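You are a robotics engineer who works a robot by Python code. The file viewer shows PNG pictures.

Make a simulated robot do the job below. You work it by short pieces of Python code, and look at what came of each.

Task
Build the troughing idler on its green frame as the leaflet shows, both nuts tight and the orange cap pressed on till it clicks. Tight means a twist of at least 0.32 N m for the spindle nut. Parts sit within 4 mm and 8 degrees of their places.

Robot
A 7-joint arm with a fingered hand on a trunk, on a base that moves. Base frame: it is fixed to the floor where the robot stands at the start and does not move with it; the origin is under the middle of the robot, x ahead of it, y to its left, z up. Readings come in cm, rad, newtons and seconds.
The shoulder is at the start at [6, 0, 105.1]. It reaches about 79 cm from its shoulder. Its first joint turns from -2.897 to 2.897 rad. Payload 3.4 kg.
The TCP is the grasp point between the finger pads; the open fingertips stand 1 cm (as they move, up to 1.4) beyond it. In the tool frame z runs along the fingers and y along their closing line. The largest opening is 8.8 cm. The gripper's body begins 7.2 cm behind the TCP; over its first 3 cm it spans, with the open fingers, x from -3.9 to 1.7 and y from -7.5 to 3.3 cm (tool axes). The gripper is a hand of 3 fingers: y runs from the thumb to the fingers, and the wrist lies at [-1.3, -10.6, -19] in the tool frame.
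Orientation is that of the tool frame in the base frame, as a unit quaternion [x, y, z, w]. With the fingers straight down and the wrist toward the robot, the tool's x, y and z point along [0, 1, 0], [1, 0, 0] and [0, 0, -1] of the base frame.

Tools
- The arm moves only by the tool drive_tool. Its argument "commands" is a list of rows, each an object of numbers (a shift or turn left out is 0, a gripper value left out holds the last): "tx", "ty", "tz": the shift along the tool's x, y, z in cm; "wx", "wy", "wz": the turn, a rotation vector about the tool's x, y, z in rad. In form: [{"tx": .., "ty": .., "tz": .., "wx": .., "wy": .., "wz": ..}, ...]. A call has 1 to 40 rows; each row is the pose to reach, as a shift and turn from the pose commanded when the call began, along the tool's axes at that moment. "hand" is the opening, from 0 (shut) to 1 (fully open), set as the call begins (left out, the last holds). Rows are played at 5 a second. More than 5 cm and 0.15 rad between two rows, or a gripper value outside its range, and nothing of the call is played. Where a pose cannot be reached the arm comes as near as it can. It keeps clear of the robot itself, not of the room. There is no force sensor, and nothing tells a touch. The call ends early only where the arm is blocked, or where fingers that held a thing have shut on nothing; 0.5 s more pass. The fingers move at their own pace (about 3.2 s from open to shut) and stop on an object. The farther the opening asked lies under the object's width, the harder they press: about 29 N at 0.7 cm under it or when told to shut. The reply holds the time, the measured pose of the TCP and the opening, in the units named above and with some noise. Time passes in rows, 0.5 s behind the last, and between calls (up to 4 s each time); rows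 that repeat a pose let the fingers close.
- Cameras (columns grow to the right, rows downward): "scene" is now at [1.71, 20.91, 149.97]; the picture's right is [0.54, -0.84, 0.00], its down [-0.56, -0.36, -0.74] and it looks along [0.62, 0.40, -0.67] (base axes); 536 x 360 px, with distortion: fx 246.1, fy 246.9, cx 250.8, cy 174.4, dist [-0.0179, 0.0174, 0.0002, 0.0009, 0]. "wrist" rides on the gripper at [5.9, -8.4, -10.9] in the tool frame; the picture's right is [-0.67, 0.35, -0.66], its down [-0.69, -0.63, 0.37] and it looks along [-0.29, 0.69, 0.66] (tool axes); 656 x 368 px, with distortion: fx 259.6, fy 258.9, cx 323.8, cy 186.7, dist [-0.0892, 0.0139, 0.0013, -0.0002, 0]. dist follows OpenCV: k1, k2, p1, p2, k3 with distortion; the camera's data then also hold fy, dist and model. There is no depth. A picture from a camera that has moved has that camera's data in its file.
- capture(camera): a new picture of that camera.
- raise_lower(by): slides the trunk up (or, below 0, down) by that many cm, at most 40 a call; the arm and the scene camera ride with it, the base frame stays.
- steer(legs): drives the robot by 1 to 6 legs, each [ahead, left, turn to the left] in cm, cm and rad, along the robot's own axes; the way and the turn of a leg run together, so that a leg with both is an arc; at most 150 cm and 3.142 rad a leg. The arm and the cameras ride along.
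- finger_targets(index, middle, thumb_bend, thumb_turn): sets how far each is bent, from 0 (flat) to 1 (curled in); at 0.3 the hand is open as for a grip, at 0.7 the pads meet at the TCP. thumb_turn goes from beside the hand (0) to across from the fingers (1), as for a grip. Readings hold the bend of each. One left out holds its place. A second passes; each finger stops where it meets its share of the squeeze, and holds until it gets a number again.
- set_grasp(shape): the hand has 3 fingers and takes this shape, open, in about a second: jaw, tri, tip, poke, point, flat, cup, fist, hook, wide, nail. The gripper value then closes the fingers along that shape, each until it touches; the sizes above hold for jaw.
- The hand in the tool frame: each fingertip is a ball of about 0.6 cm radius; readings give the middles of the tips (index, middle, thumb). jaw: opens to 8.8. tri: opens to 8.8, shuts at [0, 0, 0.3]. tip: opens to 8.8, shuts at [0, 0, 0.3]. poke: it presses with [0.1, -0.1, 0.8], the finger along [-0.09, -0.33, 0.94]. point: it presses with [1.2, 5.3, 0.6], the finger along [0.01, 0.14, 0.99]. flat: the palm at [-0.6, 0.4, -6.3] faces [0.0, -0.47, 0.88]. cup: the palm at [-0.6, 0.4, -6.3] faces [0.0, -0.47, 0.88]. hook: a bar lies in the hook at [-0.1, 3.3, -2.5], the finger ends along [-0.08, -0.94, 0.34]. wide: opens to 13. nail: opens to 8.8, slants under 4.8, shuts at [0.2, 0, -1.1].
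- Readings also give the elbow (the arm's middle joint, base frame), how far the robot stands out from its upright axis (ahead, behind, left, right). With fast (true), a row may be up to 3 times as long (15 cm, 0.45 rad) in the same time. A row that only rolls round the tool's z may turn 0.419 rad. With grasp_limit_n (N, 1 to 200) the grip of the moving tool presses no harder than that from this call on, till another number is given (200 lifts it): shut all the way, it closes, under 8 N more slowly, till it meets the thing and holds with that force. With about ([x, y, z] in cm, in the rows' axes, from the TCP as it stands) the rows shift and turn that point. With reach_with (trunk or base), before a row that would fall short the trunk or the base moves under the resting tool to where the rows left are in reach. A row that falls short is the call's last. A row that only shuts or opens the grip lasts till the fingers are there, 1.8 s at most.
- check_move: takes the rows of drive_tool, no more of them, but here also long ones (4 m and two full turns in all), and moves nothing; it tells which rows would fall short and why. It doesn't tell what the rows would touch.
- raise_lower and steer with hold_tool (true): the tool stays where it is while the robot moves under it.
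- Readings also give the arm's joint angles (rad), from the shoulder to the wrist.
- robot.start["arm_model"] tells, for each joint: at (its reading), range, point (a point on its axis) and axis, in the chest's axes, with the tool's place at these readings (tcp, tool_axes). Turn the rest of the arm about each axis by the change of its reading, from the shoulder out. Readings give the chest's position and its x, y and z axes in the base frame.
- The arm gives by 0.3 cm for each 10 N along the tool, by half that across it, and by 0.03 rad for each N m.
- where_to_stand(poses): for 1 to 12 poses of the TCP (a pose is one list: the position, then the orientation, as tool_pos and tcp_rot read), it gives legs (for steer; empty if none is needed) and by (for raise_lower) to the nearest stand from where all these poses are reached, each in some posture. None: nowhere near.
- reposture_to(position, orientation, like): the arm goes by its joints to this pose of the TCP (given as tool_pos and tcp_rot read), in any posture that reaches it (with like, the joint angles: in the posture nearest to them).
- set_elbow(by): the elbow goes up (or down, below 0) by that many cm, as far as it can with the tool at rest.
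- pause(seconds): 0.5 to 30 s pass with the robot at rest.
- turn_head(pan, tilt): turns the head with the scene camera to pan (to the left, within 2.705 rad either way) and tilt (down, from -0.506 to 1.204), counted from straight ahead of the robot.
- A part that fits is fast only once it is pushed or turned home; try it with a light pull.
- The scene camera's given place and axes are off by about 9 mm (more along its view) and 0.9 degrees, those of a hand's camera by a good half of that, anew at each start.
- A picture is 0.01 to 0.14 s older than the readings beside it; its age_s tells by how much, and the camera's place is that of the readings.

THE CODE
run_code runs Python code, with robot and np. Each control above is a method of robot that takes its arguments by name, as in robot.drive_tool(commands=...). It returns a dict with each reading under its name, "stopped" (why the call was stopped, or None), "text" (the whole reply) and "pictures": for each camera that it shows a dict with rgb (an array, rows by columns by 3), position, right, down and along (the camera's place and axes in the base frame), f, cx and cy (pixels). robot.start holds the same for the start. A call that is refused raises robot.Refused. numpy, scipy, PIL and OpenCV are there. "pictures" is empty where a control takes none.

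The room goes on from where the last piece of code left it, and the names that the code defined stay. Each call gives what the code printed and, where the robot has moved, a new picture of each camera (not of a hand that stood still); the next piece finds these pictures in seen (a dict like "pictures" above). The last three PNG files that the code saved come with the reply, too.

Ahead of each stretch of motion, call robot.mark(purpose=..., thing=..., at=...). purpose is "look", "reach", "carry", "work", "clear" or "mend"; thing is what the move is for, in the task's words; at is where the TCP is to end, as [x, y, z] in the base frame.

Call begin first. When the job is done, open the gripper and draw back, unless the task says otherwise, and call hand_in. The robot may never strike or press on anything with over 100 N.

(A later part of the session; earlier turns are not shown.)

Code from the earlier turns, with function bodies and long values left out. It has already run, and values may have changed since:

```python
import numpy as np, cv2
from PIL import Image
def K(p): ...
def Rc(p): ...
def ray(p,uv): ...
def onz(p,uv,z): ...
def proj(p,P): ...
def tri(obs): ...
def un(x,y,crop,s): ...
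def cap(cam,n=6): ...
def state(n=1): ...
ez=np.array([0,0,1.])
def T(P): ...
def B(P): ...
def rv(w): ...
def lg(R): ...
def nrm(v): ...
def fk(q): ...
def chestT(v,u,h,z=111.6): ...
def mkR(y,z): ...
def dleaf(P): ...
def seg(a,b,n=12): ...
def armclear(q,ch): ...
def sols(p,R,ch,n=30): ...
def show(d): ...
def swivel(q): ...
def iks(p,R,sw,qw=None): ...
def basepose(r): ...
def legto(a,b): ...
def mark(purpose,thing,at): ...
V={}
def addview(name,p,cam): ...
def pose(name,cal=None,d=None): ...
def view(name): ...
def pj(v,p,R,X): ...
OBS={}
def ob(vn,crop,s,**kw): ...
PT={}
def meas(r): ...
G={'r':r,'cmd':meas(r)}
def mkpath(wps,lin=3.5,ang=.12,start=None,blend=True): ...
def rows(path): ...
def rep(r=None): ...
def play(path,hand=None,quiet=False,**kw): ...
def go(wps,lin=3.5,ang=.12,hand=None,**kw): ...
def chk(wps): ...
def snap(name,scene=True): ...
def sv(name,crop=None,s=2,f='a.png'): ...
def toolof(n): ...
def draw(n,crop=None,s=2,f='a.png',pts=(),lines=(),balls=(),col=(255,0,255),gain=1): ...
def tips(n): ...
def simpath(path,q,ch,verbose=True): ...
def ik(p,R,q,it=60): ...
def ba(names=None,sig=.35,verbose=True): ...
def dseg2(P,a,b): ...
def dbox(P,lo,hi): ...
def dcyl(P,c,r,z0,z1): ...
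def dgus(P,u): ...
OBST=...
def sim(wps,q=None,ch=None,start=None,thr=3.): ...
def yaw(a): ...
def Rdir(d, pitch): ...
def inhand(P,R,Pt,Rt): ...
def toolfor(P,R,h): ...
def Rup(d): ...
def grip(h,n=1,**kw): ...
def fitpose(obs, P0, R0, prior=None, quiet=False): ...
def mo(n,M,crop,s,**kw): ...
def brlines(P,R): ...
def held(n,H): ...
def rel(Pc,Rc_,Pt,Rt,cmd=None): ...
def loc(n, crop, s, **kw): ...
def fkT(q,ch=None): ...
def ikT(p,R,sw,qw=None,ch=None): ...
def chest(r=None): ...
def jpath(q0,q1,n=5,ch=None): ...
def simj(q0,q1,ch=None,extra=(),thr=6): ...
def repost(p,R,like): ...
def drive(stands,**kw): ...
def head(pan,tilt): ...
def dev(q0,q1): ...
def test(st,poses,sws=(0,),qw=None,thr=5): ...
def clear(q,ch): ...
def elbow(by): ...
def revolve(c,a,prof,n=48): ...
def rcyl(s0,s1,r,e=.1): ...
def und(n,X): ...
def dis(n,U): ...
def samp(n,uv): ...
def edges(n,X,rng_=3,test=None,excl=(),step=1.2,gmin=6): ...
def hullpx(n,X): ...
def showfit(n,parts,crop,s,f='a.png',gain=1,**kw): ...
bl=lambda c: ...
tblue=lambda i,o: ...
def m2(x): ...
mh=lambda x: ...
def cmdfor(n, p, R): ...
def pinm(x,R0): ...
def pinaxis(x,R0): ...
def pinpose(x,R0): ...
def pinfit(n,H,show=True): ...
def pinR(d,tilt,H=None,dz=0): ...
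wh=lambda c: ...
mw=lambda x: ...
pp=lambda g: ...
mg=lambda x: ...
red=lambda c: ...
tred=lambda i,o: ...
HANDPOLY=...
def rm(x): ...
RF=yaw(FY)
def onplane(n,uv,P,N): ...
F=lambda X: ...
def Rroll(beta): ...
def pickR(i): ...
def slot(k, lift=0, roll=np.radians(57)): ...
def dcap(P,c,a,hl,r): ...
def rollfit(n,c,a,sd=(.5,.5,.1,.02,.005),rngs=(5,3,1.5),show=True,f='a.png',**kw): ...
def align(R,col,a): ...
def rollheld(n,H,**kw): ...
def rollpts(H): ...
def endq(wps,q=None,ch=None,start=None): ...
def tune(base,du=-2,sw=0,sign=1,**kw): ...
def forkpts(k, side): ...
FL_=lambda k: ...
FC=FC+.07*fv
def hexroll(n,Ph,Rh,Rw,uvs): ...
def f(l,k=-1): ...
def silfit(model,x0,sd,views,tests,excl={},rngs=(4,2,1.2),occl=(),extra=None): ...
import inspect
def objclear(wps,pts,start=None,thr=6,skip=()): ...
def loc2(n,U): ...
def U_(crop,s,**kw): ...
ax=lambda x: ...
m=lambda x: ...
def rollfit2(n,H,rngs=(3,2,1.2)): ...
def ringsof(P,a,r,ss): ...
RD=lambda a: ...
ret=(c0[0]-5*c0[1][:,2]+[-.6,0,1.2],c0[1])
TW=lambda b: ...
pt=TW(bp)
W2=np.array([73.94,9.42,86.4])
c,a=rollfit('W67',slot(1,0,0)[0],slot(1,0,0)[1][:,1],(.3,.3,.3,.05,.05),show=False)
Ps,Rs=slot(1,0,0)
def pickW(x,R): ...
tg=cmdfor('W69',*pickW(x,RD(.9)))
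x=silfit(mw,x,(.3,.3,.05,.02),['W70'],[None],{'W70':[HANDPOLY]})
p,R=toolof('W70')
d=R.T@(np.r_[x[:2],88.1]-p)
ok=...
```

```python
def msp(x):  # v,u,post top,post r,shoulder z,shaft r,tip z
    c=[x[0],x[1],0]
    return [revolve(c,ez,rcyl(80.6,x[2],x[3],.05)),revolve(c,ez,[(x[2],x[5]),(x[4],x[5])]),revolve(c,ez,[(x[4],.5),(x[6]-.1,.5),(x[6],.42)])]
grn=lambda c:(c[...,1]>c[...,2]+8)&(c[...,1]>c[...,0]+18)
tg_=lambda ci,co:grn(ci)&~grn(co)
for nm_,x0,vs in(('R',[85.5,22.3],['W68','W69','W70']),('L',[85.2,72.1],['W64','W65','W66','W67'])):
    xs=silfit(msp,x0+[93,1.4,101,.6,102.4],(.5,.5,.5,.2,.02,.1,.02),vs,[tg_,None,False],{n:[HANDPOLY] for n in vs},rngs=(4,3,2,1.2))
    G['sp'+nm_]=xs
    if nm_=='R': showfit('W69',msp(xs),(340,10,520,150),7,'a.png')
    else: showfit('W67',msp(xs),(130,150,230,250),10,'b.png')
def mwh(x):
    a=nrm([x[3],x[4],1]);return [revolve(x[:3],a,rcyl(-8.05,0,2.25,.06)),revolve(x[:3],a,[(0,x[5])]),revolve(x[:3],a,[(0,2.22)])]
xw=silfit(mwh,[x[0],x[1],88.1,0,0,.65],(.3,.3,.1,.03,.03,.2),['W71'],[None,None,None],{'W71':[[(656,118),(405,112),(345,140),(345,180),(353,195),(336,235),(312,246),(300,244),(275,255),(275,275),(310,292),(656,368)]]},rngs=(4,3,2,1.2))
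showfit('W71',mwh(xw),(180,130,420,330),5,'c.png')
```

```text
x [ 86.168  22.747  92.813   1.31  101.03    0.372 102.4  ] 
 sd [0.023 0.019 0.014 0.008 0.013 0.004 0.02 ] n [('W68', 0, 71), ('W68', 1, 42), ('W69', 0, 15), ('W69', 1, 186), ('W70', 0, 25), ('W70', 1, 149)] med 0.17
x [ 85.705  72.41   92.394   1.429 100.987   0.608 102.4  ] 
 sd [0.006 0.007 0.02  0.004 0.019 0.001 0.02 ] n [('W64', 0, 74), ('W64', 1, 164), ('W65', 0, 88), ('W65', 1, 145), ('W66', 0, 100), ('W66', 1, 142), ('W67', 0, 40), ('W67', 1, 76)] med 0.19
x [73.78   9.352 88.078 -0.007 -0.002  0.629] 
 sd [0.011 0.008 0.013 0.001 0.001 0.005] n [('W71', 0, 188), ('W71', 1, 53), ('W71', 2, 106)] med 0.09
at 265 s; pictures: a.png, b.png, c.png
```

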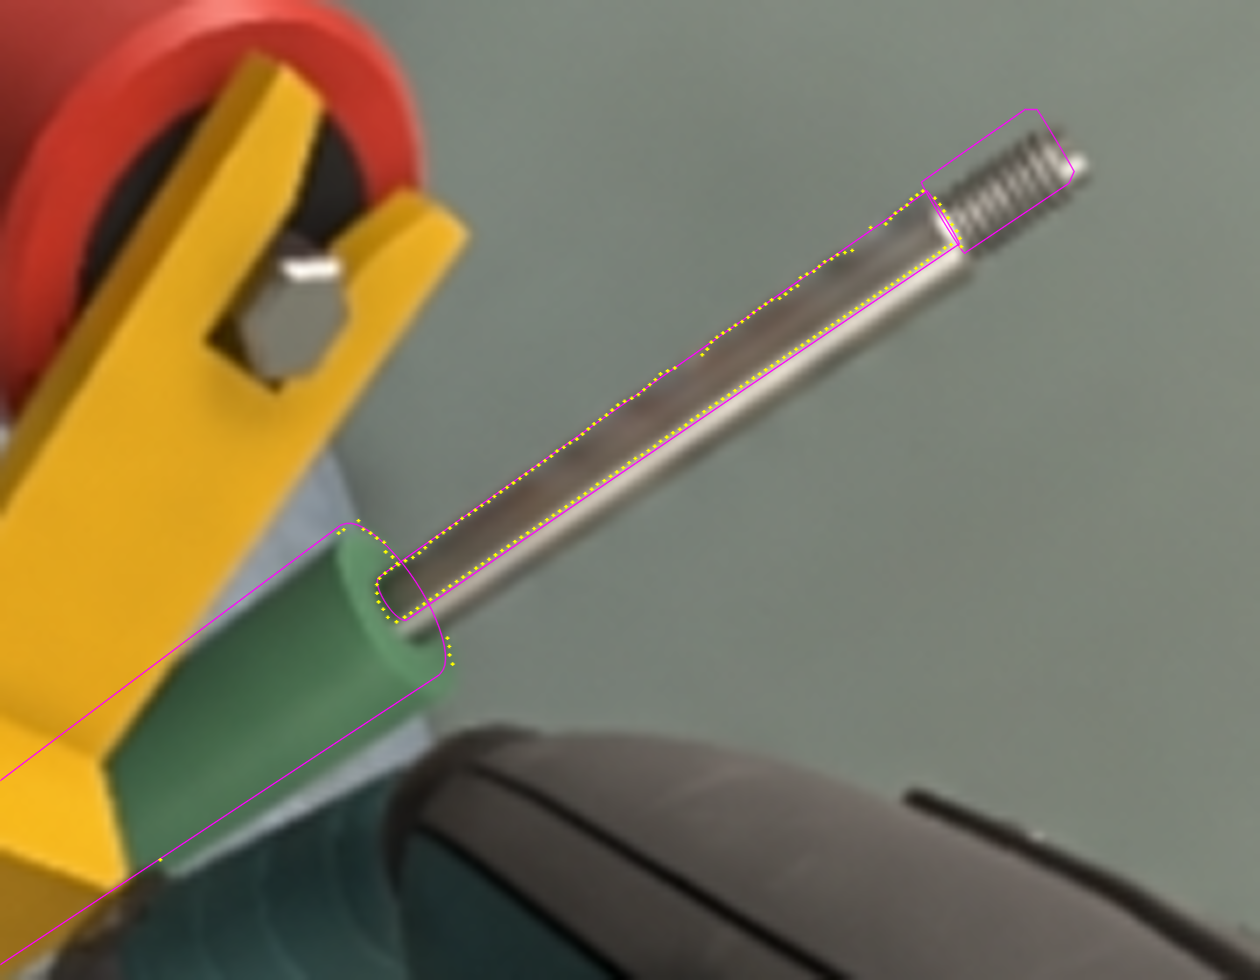

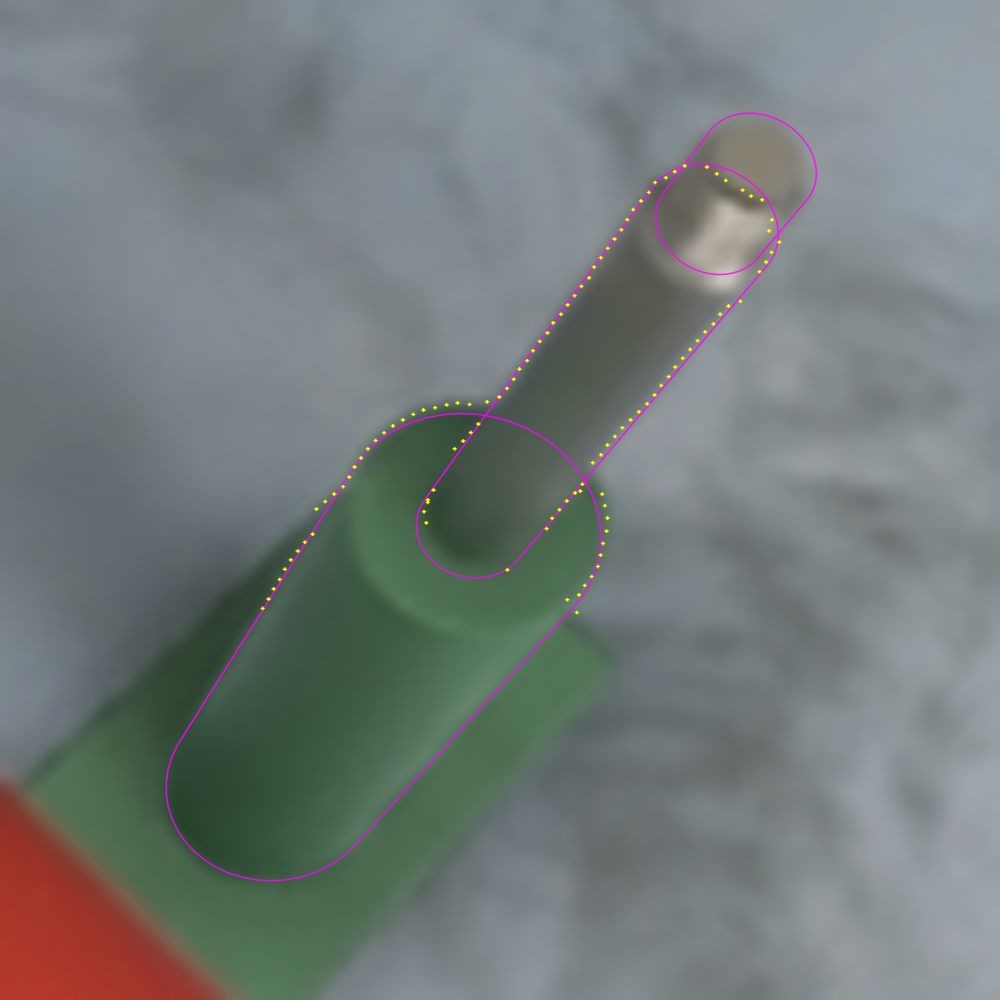

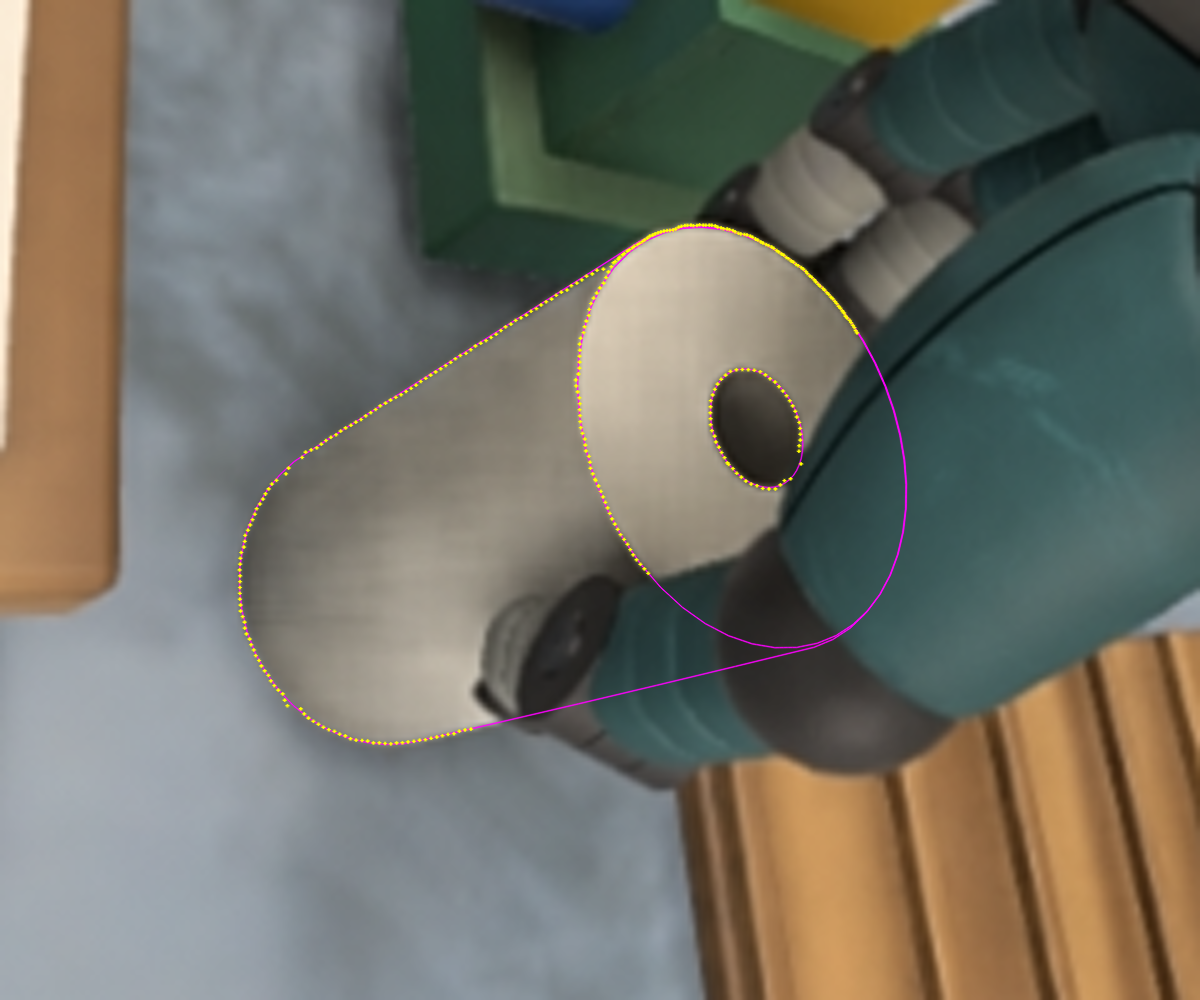

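```python
def mosaic(items,f='a.png',half=20,s=8,cols=5,mk=True):
    # items: (view, point); returns the crops' origins
    tiles=[];org=[]
    for n,X in items:
        uv=pj(V[n],*pose(n),np.array(X,float))[0];x0,y0=np.round(uv).astype(int)-half
        img=cv2.copyMakeBorder(V[n]['rgb'],200,200,200,200,cv2.BORDER_CONSTANT)[y0+200:y0+200+2*half,x0+200:x0+200+2*half]
        t=cv2.resize(img,None,fx=s,fy=s,interpolation=cv2.INTER_CUBIC).copy()
        if mk: cv2.circle(t,tuple(np.round(((uv-[x0,y0]+.5)*s-.5)).astype(int).tolist()),2,(255,0,255),-1)
        cv2.putText(t,'%d %s'%(len(tiles),n),(3,14),0,.5,(255,255,0),1);tiles.append(t);org.append((n,x0,y0))
    while len(tiles)%cols: tiles.append(tiles[0]*0)
    Image.fromarray(np.vstack([np.hstack(tiles[i:i+cols]) for i in range(0,len(tiles),cols)])).save(f)
    return dict(org=org,w=2*half*s,s=s,cols=cols)
def mpx(M,x,y):
    i=int(y//M['w'])*M['cols']+int(x//M['w']);n,x0,y0=M['org'][i];return n,np.array([x0+((x%M['w'])+.5)/M['s']-.5,y0+((y%M['w'])+.5)/M['s']-.5])
def visible(X,dmax=45):
    out=[]
    for n in V:
        if n[0]!='W': continue
        p,R=pose(n);Q=(np.array(X)-p)@R
        if Q[2]<3 or np.hypot(Q[0],Q[1])/Q[2]>1.6 or np.linalg.norm(Q)>dmax: continue
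        uv=pj(V[n],p,R,np.array(X,float))[0]
        if 5<uv[0]<650 and 5<uv[1]<363 and cv2.pointPolygonTest(np.float32(HANDPOLY).reshape(-1,1,2),(float(uv[0]),float(uv[1])),True)<0: out.append(n)
    return out
tR=[85.9,22.4,102.3];tL=[85.6,72.35,102.3]
print(visible(tR),visible(tL))
MR=mosaic([(n,tR) for n in visible(tR)][-15:],'a.png');ML=mosaic([(n,tL) for n in visible(tL)][-15:],'b.png')
```

```text
['W10', 'W11', 'W45', 'W69'] ['W26', 'W37', 'W54', 'W58', 'W63', 'W67']
at 265 s; pictures: a.png, b.png
```

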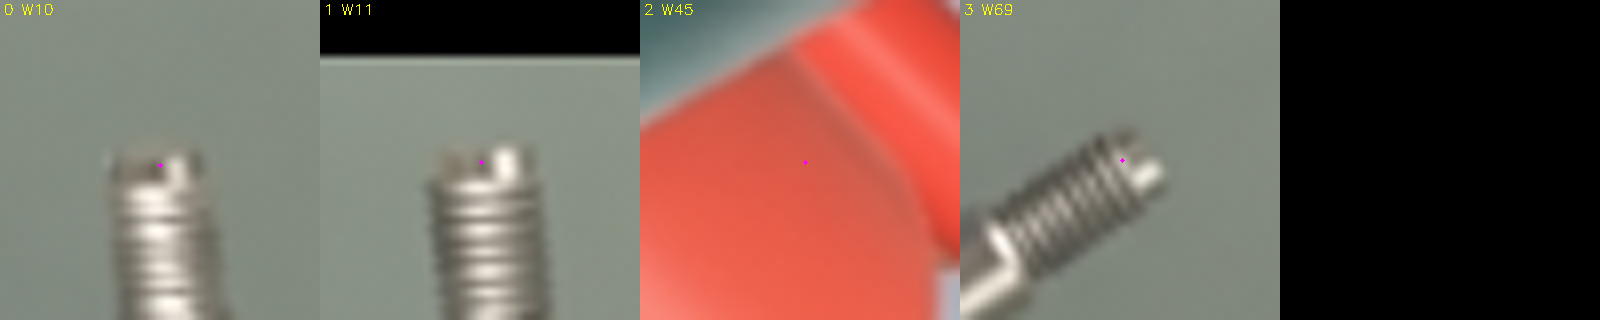

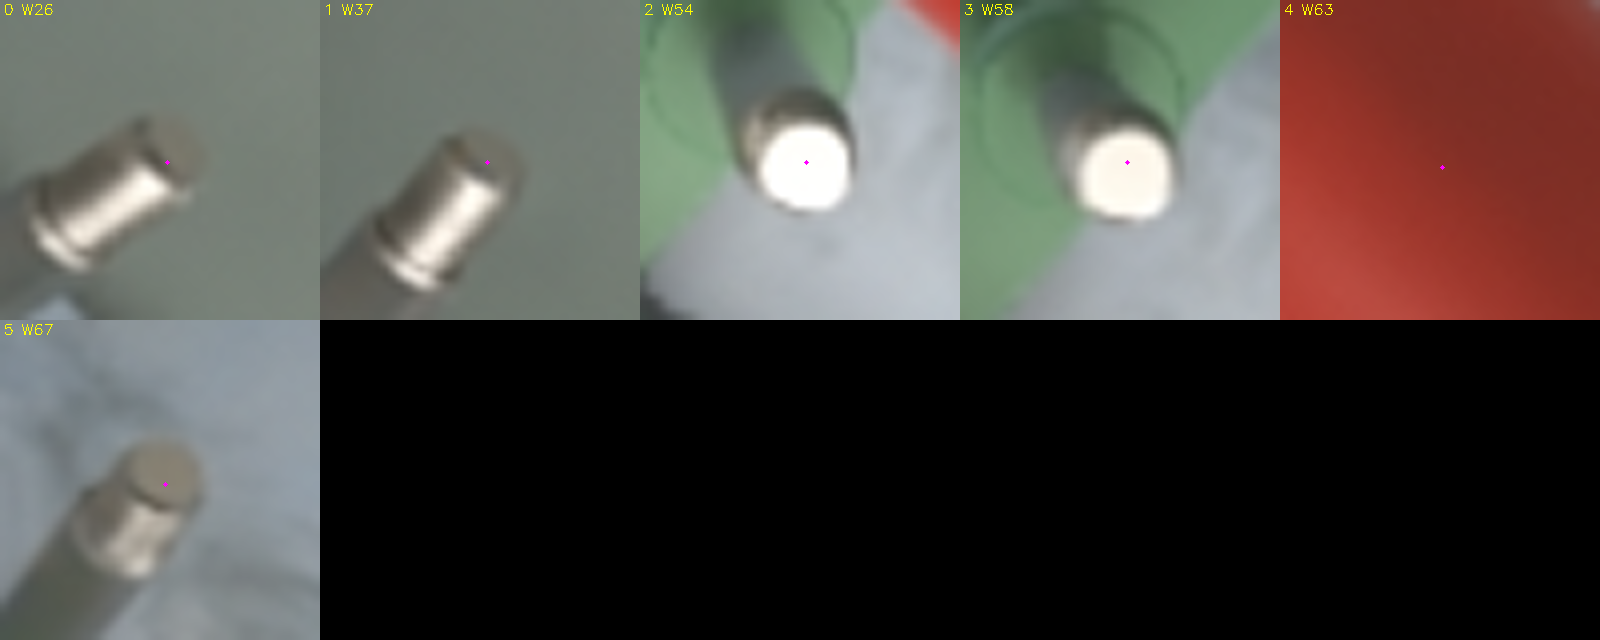

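```python
def trim(M,pts,key=None):
    o=[mpx(M,*p) for p in pts]
    if key:
        for n,uv in o: OBS.setdefault(key,{})[n]=uv
        o=list(OBS[key].items())
    X,e=tri([(view(n),uv) for n,uv in o]);print(key,X,[(n,x.tolist()) for (n,_),x in zip(o,e)])
    if key: PT[key]=X
    return X
trim(MR,[(157,150),(485,150),(1141,152)],'tipR');trim(ML,[(172,155),(490,160),(805,167),(1126,175),(166,474)],'tipL')
pR=[85.9,22.4,92.7];pL=[85.6,72.35,92.7];print(visible(pR),visible(pL))
MR2=mosaic([(n,pR) for n in visible(pR)][-15:],'a.png',half=26,s=6);ML2=mosaic([(n,pL) for n in visible(pL)][-15:],'b.png',half=26,s=6)
```

```text
tipR [ 85.831  22.328 102.435] [('W10', [0.5, 0.1]), ('W11', [-0.2, -0.7]), ('W69', [-0.6, -0.0])]
tipL [ 85.55   72.356 102.424] [('W26', [0.2, 0.3]), ('W37', [0.3, -0.5]), ('W54', [-0.2, 0.1]), ('W58', [-0.2, -1.0]), ('W67', [-0.0, 1.0])]
['W6', 'W7', 'W8', 'W9', 'W10', 'W11', 'W12', 'W13', 'W14', 'W68', 'W69', 'W70', 'W71'] ['W18', 'W19', 'W26', 'W37', 'W54', 'W58', 'W63', 'W64', 'W65', 'W66', 'W67']
at 265 s; pictures: a.png, b.png
```

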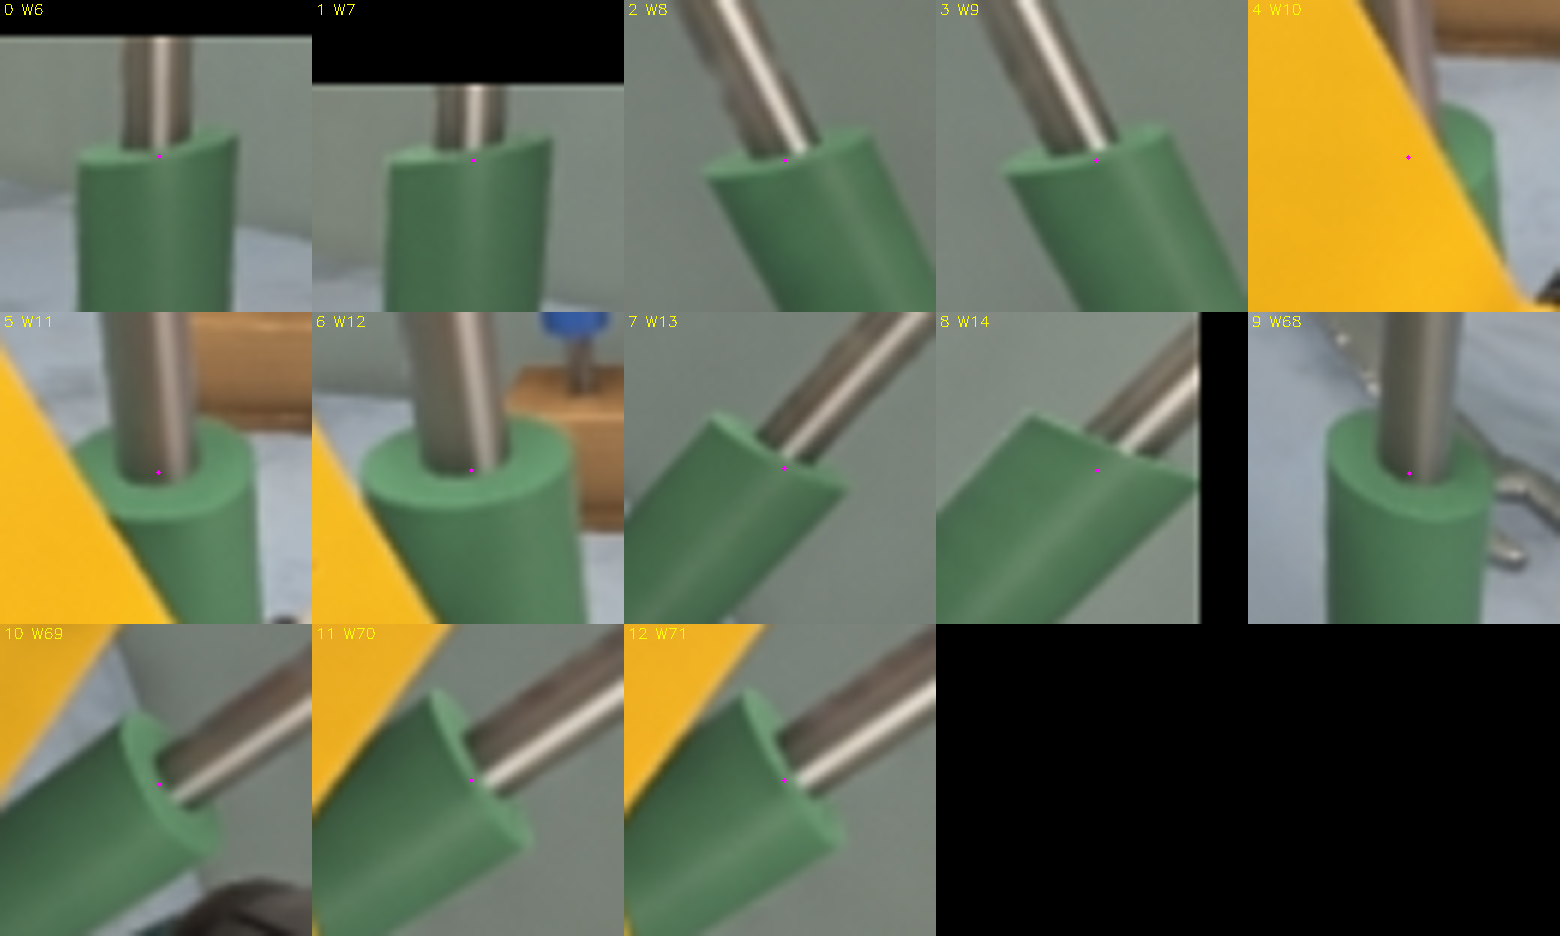

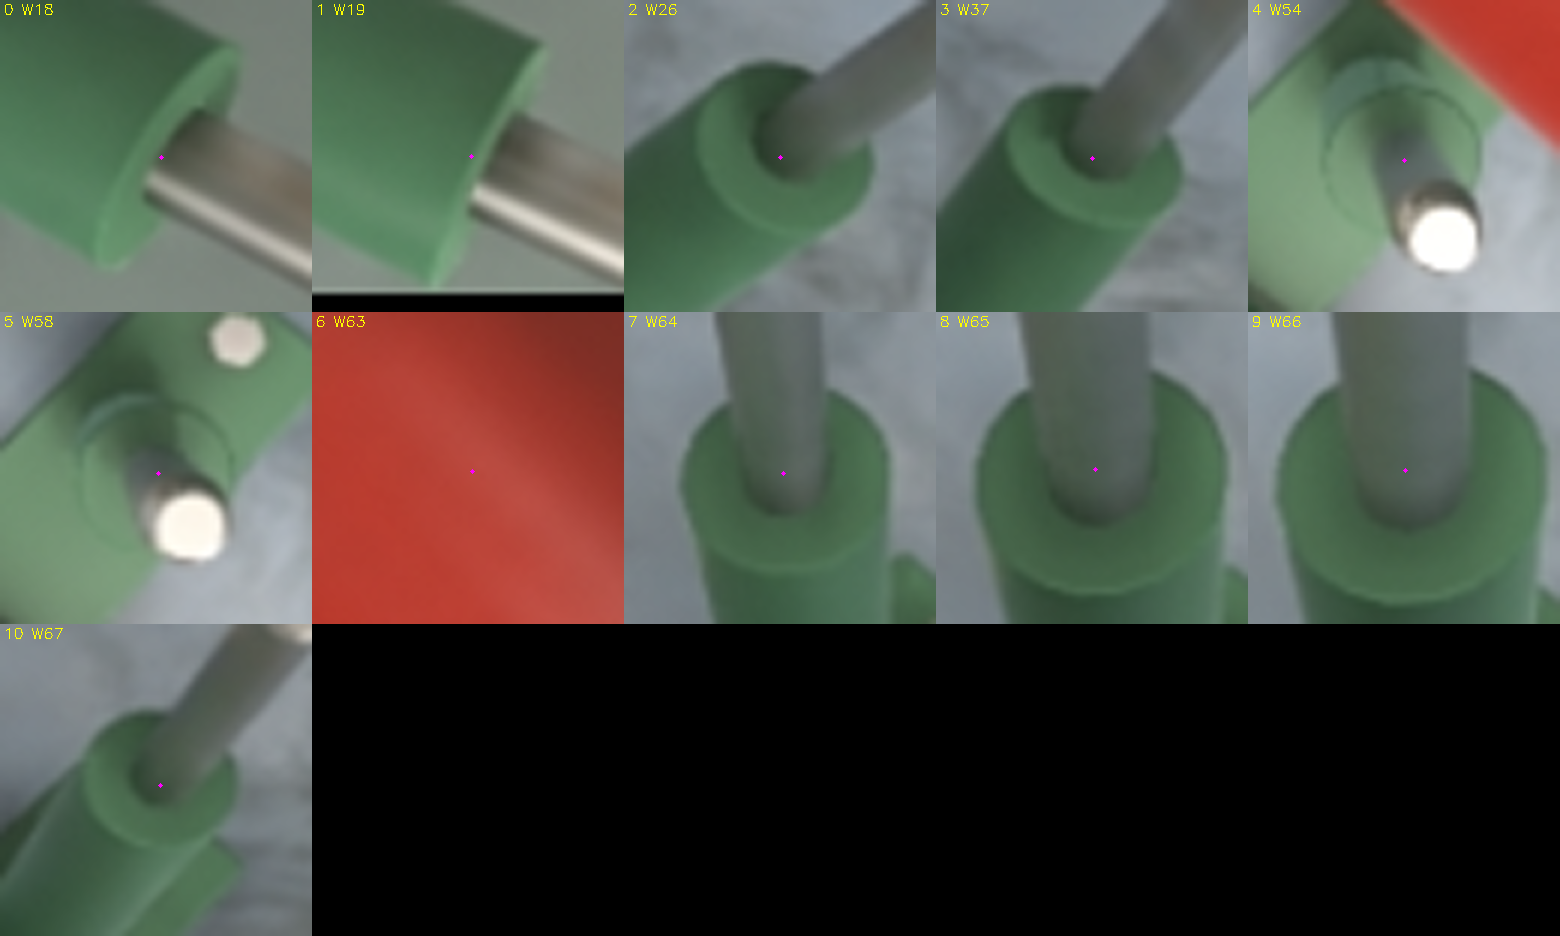

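```python
trim(MR2,[(158,148),(470,149),(788,153),(1086,150),(158,467),(467,462),(780,453),(1114,449),(1410,463),(172,785),(481,769),(795,769)],'ptR')
trim(ML2,[(170,157),(487,165),(786,148),(1095,156),(1403,163),(157,475),(786,476),(1102,480),(1412,482),(160,778)],'ptL')
for k in('tipR','tipL','ptR','ptL'): print(k,RF.T@(PT[k]-FC))
def white_in(n,xw):
    p,R=toolof(n);a=nrm([xw[3],xw[4],1]);return R.T@(xw[:3]-p),R.T@a
Hw=white_in('W71',xw);print(Hw)
def wpts(Hw): return revolve(Hw[0],Hw[1],[(0,2.25),(-4,2.25),(-8.05,2.25),(-8.05,1),(-8.05,0)],12)
OBST.pop('w2',None)
OBST['spR']=lambda P:np.minimum(dcyl(P,(85.87,22.33),1.4,80,93),dcyl(P,(85.87,22.33),.6,80,102.45))
OBST['spL']=lambda P:np.minimum(dcyl(P,(85.55,72.35),1.4,80,93),dcyl(P,(85.55,72.35),.6,80,102.45))
c0=G['cmd'];bp=basepose(G['r'])
wl=[(c0[0]+[0,0,2],c0[1]),(np.array([77,4,100.]),RD(.7)),(np.array([bp[0]+55,bp[1]+3,112.5]),RD(0))]
qe=sim(wl,thr=5);print(objclear(wl,wpts(Hw)))
for st in[(20,5,0),(20,15,0),(20,23,0),(24,25,0),(28,25,0)]:
    ch=chestT(*st);p,R=fkT(qe,ch);X=p+wpts(Hw)@R.T
    print(st,{k:(round(float(d),1),m) for k,(d,m) in clear(qe,ch).items() if d<8},{k:round(float(f(X).min()),1) for k,f in OBST.items() if f(X).min()<8})
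for st in[(20,20,0),(26,25,0)]:
    ch=chestT(*st);sim([(np.array([85.9,22.3,z]),RD(0)) for z in(110,99.3)],q=qe,ch=ch,start=fkT(qe,ch),thr=7)
```

```text
ptR [85.797 22.337 92.911] [('W6', [-0.4, -0.4]), ('W7', [-0.1, -0.1]), ('W8', [-1.6, -0.7]), ('W9', [0.6, -0.2]), ('W11', [-0.1, -0.5]), ('W12', [0.4, -0.6]), ('W13', [1.6, 0.9]), ('W14', [-1.3, 1.2]), ('W68', [-0.5, 0.9]), ('W69', [-0.8, -1.2]), ('W70', [0.2, 0.4]), ('W71', [-0.0, 0.4])]
ptL [85.577 72.317 92.812] [('W18', [-0.5, 1.0]), ('W19', [-1.5, -0.5]), ('W26', [-0.1, 1.3]), ('W37', [0.2, 0.0]), ('W54', [0.3, -0.1]), ('W58', [0.2, 0.1]), ('W64', [-0.6, -0.8]), ('W65', [-1.2, -2.1]), ('W66', [-1.1, -2.4]), ('W67', [0.4, 1.1])]
tipR [  8.516 -24.953 102.435]
tipL [  8.586  25.076 102.424]
ptR [  8.483 -24.943  92.911]
ptL [ 8.612 25.037 92.812]
(array([ 0.026, -0.24 , -1.744]), array([ 0.007, -0.011, -1.   ]))
0 [73.7  9.6 88.5] [-0.07  0.75  0.19  1.66  0.91  0.36 -1.53] sw 0.13 dq 0.04  {'riser': (3.8, 'ttip'), 'beam': (4.6, 'ftip'), 'brR': (2.0, 'pip')}
1 [ 77.   4. 100.] [-0.18  0.53 -0.08  1.59  0.73  0.58 -1.11] sw -0.04 dq 0.05  {'riser': (4.4, 'ttip'), 'brR': (2.4, 'pip'), 'board': (4.6, 'cam')}
2 [ 74.6  -6.  112.5] [-0.54  0.18 -0.55  1.68  0.13  0.66 -0.05] sw -0.11 dq 0.10  {'board': (4.8, 'cam')}
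{'riser': 3.4, 'table': 0.7, 'beam': 2.7, 'brR': 3.9}
(20, 5, 0) {'board': (7.7, 'thumb')} {}
(20, 15, 0) {'board': (7.7, 'thumb')} {}
(20, 23, 0) {'board': (7.7, 'thumb')} {}
(24, 25, 0) {} {'spR': 7.4}
(28, 25, 0) {} {'spR': 5.4}
0 [ 85.9  22.3 110. ] [-0.29  0.66 -0.46  1.11  0.38  0.79 -0.17] sw -0.29 dq 0.09  {'spR': (6.7, 'ttip')}
1 [85.9 22.3 99.3] [-0.27  0.76 -0.38  1.3   0.45  0.5  -0.26] sw -0.26 dq 0.04  {'spR': (0.7, 'ttip'), 'wingR': (4.2, 'ttip'), 'board': (4.1, 'fore'), 'brR': (4.7, 'ttip')}
0 [ 85.9  22.3 110. ] [-0.29  0.41 -0.49  1.49  0.41  0.67 -0.35] sw -0.20 dq 0.06  {'spR': (6.7, 'ttip')}
1 [85.9 22.3 99.3] [-0.18  0.53 -0.34  1.65  0.57  0.38 -0.53] sw -0.17 dq 0.04  {'spR': (0.7, 'ttip'), 'wingR': (4.2, 'ttip'), 'brR': (4.7, 'ttip'), 'board': (5.5, 'fore')}
at 265 s; pictures: none, as the robot has not moved
```

```python
SPR=np.array([85.83,22.32,102.43]);SPL=np.array([85.55,72.33,102.43])
PT['tipR']=SPR.copy();PT['tipL']=SPL.copy();PT['ptR']=np.r_[SPR[:2],92.88];PT['ptL']=np.r_[SPL[:2],92.88]
WPOLY=[(656,118),(405,112),(345,140),(345,180),(353,195),(336,235),(312,246),(300,244),(275,255),(275,275),(310,292),(656,368)]
def whiteheld(n,Hw,f='a.png',rngs=(4,3,2,1.2)):
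    p,R=toolof(n);a=R@Hw[1];a=a/a[2]
    xw=silfit(mwh,np.r_[p+R@Hw[0],a[:2],.63],(.3,.3,.2,.05,.05,.02),[n],[None,None,None],{n:[WPOLY]},rngs=rngs)
    if f: showfit(n,mwh(xw),(130,130,420,368),5,f,pts=list(PT.values()))
    H=white_in(n,xw);print('in hand',H,'bottom',H[0]-8.05*H[1]);return H
def whitetool(bottom,Hw,R0):
    a=R0@Hw[1];R=rv(np.cross(a,ez))@R0;return np.array(bottom,float)-R@(Hw[0]-8.05*Hw[1]),R
mark('carry','first white roller',[85.83,22.32,99.2])
ok=go(wl,lin=2.2,ang=.08);snap('72',False);Hw=whiteheld('W72',Hw,None)
if ok and G['r']['opening']>3.2 and np.abs(Hw[1][:2]).max()<.1:
    ok=drive([(20,23.5,0),(26,25,0)]);head(-.3,1.0)
    w=[whitetool(SPR+[0,0,2.5],Hw,RD(0)),whitetool(SPR+[0,0,1],Hw,RD(0))];sim(w,thr=5)
    go(w,lin=1.2,ang=.05);snap('73');Hw=whiteheld('W73',Hw)
    uv=pj(V['S73'],*pose('S73'),SPR)[0].astype(int);draw('S73',(uv[0]-35,uv[1]-35,uv[0]+35,uv[1]+35),14,'b.png')
```

```text
t 269.3 stop None p [ 74.47  -6.01 112.71] err [-0.09 -0.    0.21] [ 0.002 -0.003  0.002] open 3.45 q [-0.49  0.18 -0.5   1.69  0.12  0.65 -0.04] chest [ 19.5  -9.  111.4]
x [ 74.237  -5.967 114.264  -0.013  -0.001   0.627] 
 sd [0.01  0.005 0.011 0.001 0.001 0.005] n [('W72', 0, 193), ('W72', 1, 56), ('W72', 2, 107)] med 0.09
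in hand (array([ 0.057, -0.263, -1.729]), array([ 0.001, -0.009, -1.   ])) bottom [ 0.052 -0.19   6.321]
base [26.274 24.72   0.003]
t 272.4 stop None p [ 81.2   27.96 112.58] err [0. 0. 0.] [0. 0. 0.] open 3.45 q [-0.5   0.18 -0.5   1.69  0.11  0.65 -0.04] chest [ 26.3  24.7 111.3]
0 [ 86.1  22.3 111.2] [-0.26  0.4  -0.46  1.45  0.36  0.72 -0.3 ] sw -0.19 dq 0.05  {}
1 [ 86.1  22.3 109.7] [-0.26  0.41 -0.45  1.48  0.38  0.68 -0.32] sw -0.19 dq 0.04  {}
t 275.8 stop None p [ 86.05  22.11 109.59] err [-0.02 -0.16 -0.16] [ 0.001 -0.001 -0.005] open 3.45 q [-0.25  0.41 -0.44  1.48  0.37  0.67 -0.31] chest [ 26.3  24.7 111.3]
x [ 85.889  22.14  111.398   0.001  -0.001   0.628] 
 sd [0.013 0.005 0.014 0.001 0.001 0.005] n [('W73', 0, 191), ('W73', 1, 55), ('W73', 2, 105)] med 0.17
in hand (array([ 0.003, -0.258, -1.729]), array([ 0.003, -0.01 , -1.   ])) bottom [-0.022 -0.179  6.32 ]
at 276 s; pictures: scene, wrist, a.png, b.png
```

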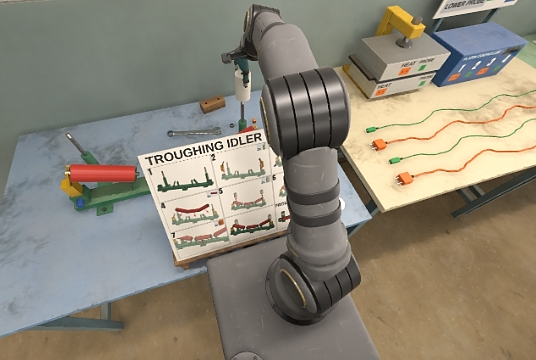

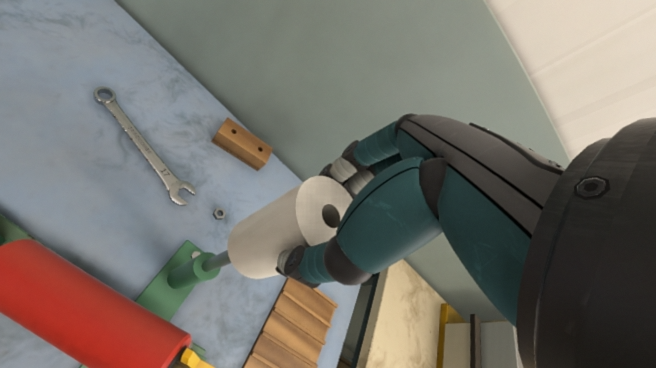

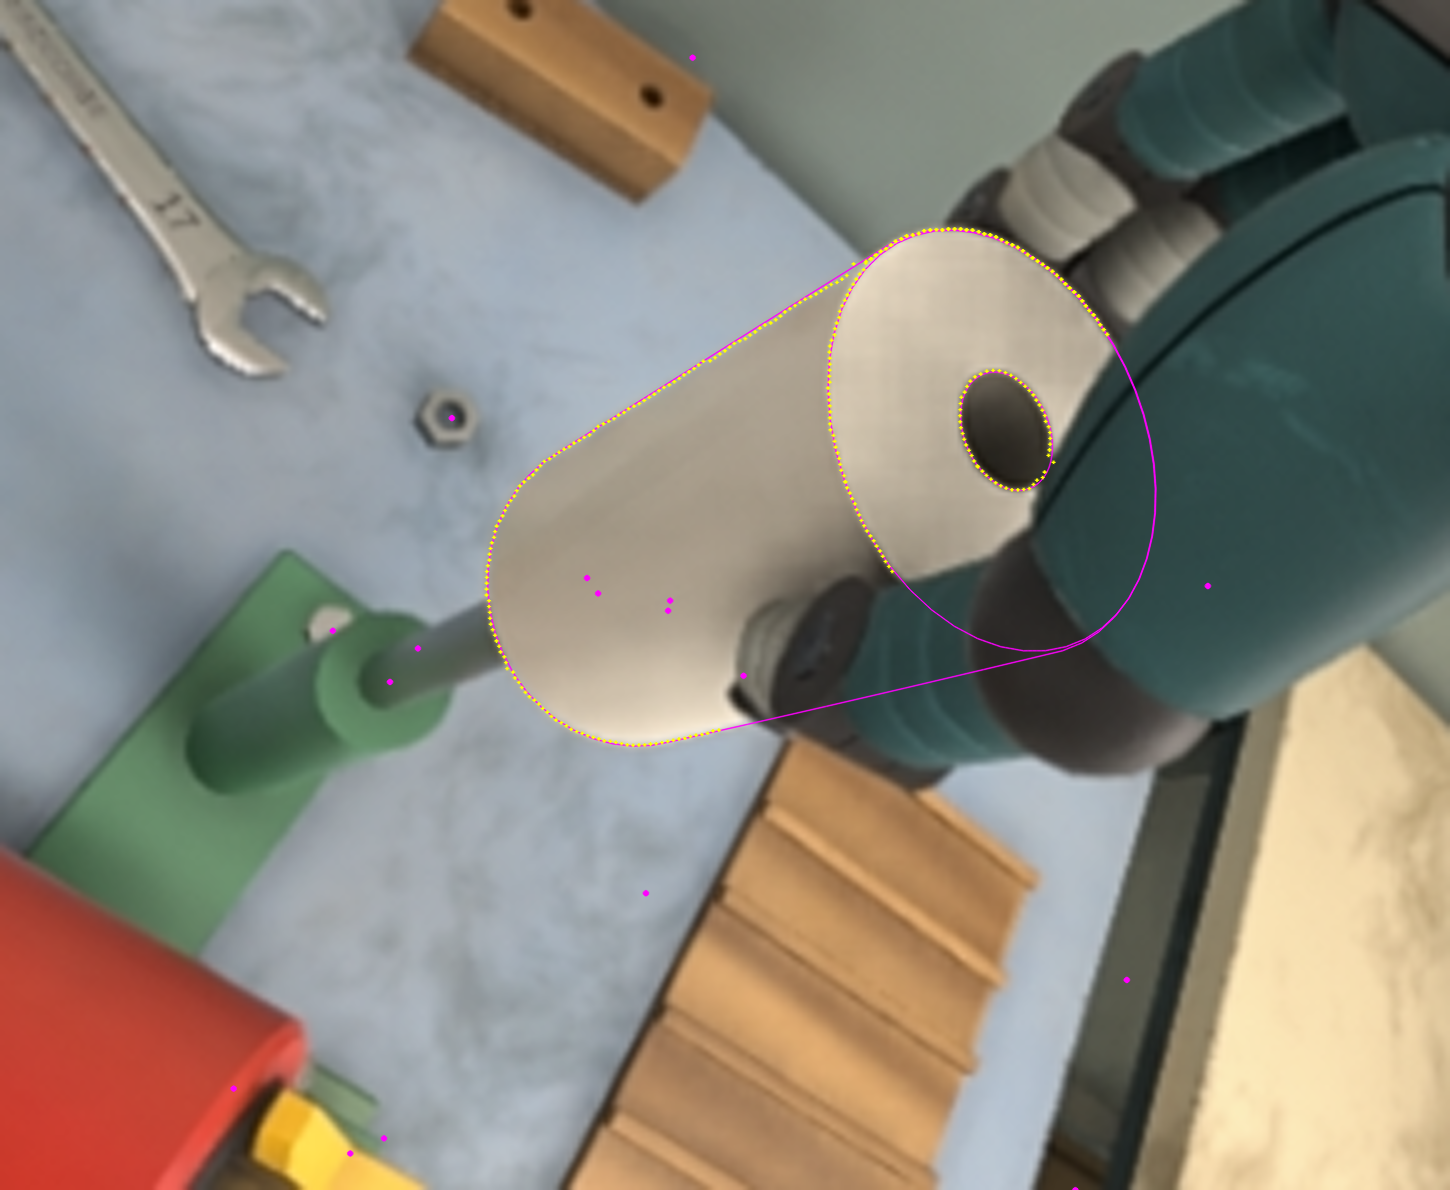

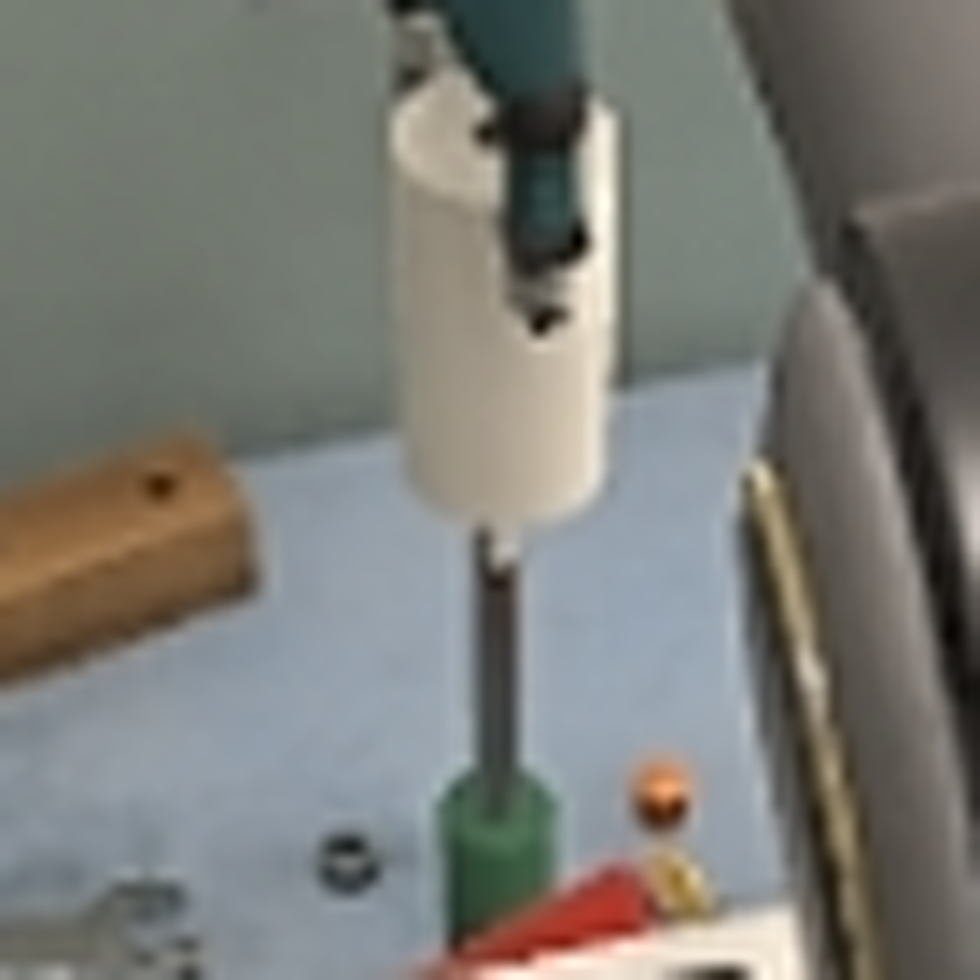

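```python
def postfit(n,SP,f='a.png',z=92.88):
    m=lambda x:[revolve([x[0],x[1],0],ez,[(z,x[2])]),revolve([x[0],x[1],0],ez,[(z,.6),(101,.6)])]
    p,R=toolof(n);rol=hullpx(n,p+wpts(Hw)@R.T)
    x=silfit(m,[SP[0],SP[1],1.42],(.3,.3,.03),[n],[None,None],{n:[HANDPOLY,rol]},rngs=(2,1.5,1.2),occl=[(0,1)])
    uv=pj(V[n],*pose(n),np.r_[x[:2],z+1.5])[0].astype(int);showfit(n,m(x),(uv[0]-35,uv[1]-30,uv[0]+35,uv[1]+30),14,f);return x
xs=postfit('W73',SPR)
p,R=toolof('W73');bt=p+R@(Hw[0]-8.05*Hw[1]);print(bt,R@Hw[1],'offset',xs[:2]-bt[:2])
```

```text
x [85.838 22.386  1.397] 
 sd [0.01  0.008 0.008] n [('W73', 0, 60), ('W73', 1, 55)] med 0.16
[ 85.882  22.148 103.348] [ 0.001 -0.001  1.   ] offset [-0.044  0.238]
at 276 s; pictures: a.png
```

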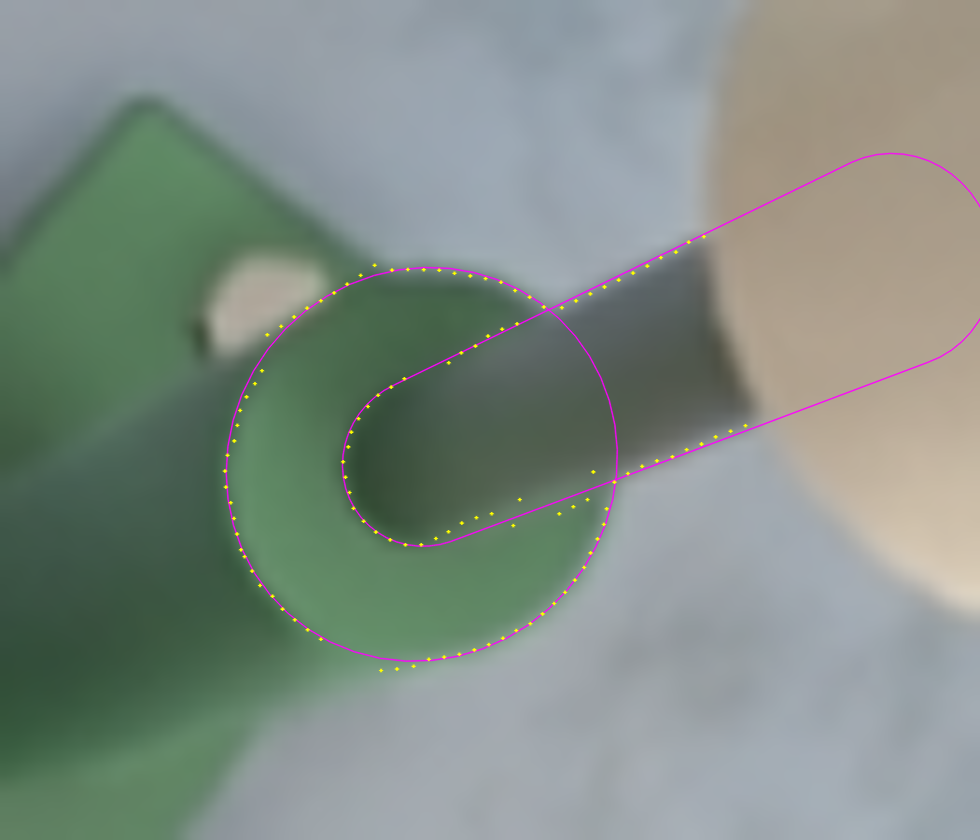

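```python
def woff(n,SP):
    global Hw
    Hw=whiteheld(n,Hw,'b.png',(2,1.5,1.2));xs=postfit(n,SP);p,R=toolof(n);bt=p+R@(Hw[0]-8.05*Hw[1]);print('bottom',bt,R@Hw[1],'offset',xs[:2]-bt[:2]);return xs[:2]-bt[:2],bt
c0=G['cmd'];go([(c0[0]+[-.04,.22,-.6],c0[1])],lin=.35);snap('74');d,bt=woff('W74',SPR)
uv=pj(V['S74'],*pose('S74'),SPR)[0].astype(int);draw('S74',(uv[0]-35,uv[1]-35,uv[0]+35,uv[1]+35),14,'c.png')
```

```text
t 276.6 stop None p [ 86.05  22.47 109.23] err [ 0.01 -0.02  0.08] [ 0.001 -0.001 -0.005] open 3.45 q [-0.26  0.4  -0.44  1.5   0.37  0.66 -0.31] chest [ 26.3  24.7 111.3]
x [ 85.666  22.445 110.858  -0.     -0.001   0.628] 
 sd [0.013 0.005 0.014 0.001 0.001 0.005] n [('W74', 0, 189), ('W74', 1, 55), ('W74', 2, 104)] med 0.19
in hand (array([ 0.002, -0.253, -1.723]), array([ 0.002, -0.01 , -1.   ])) bottom [-0.015 -0.176  6.327]
x [85.729 22.419  1.395] 
 sd [0.01  0.008 0.008] n [('W74', 0, 63), ('W74', 1, 48)] med 0.19
bottom [ 85.668  22.455 102.808] [-0.    -0.001  1.   ] offset [ 0.06  -0.036]
at 277 s; pictures: scene, wrist, b.png, a.png, c.png
```

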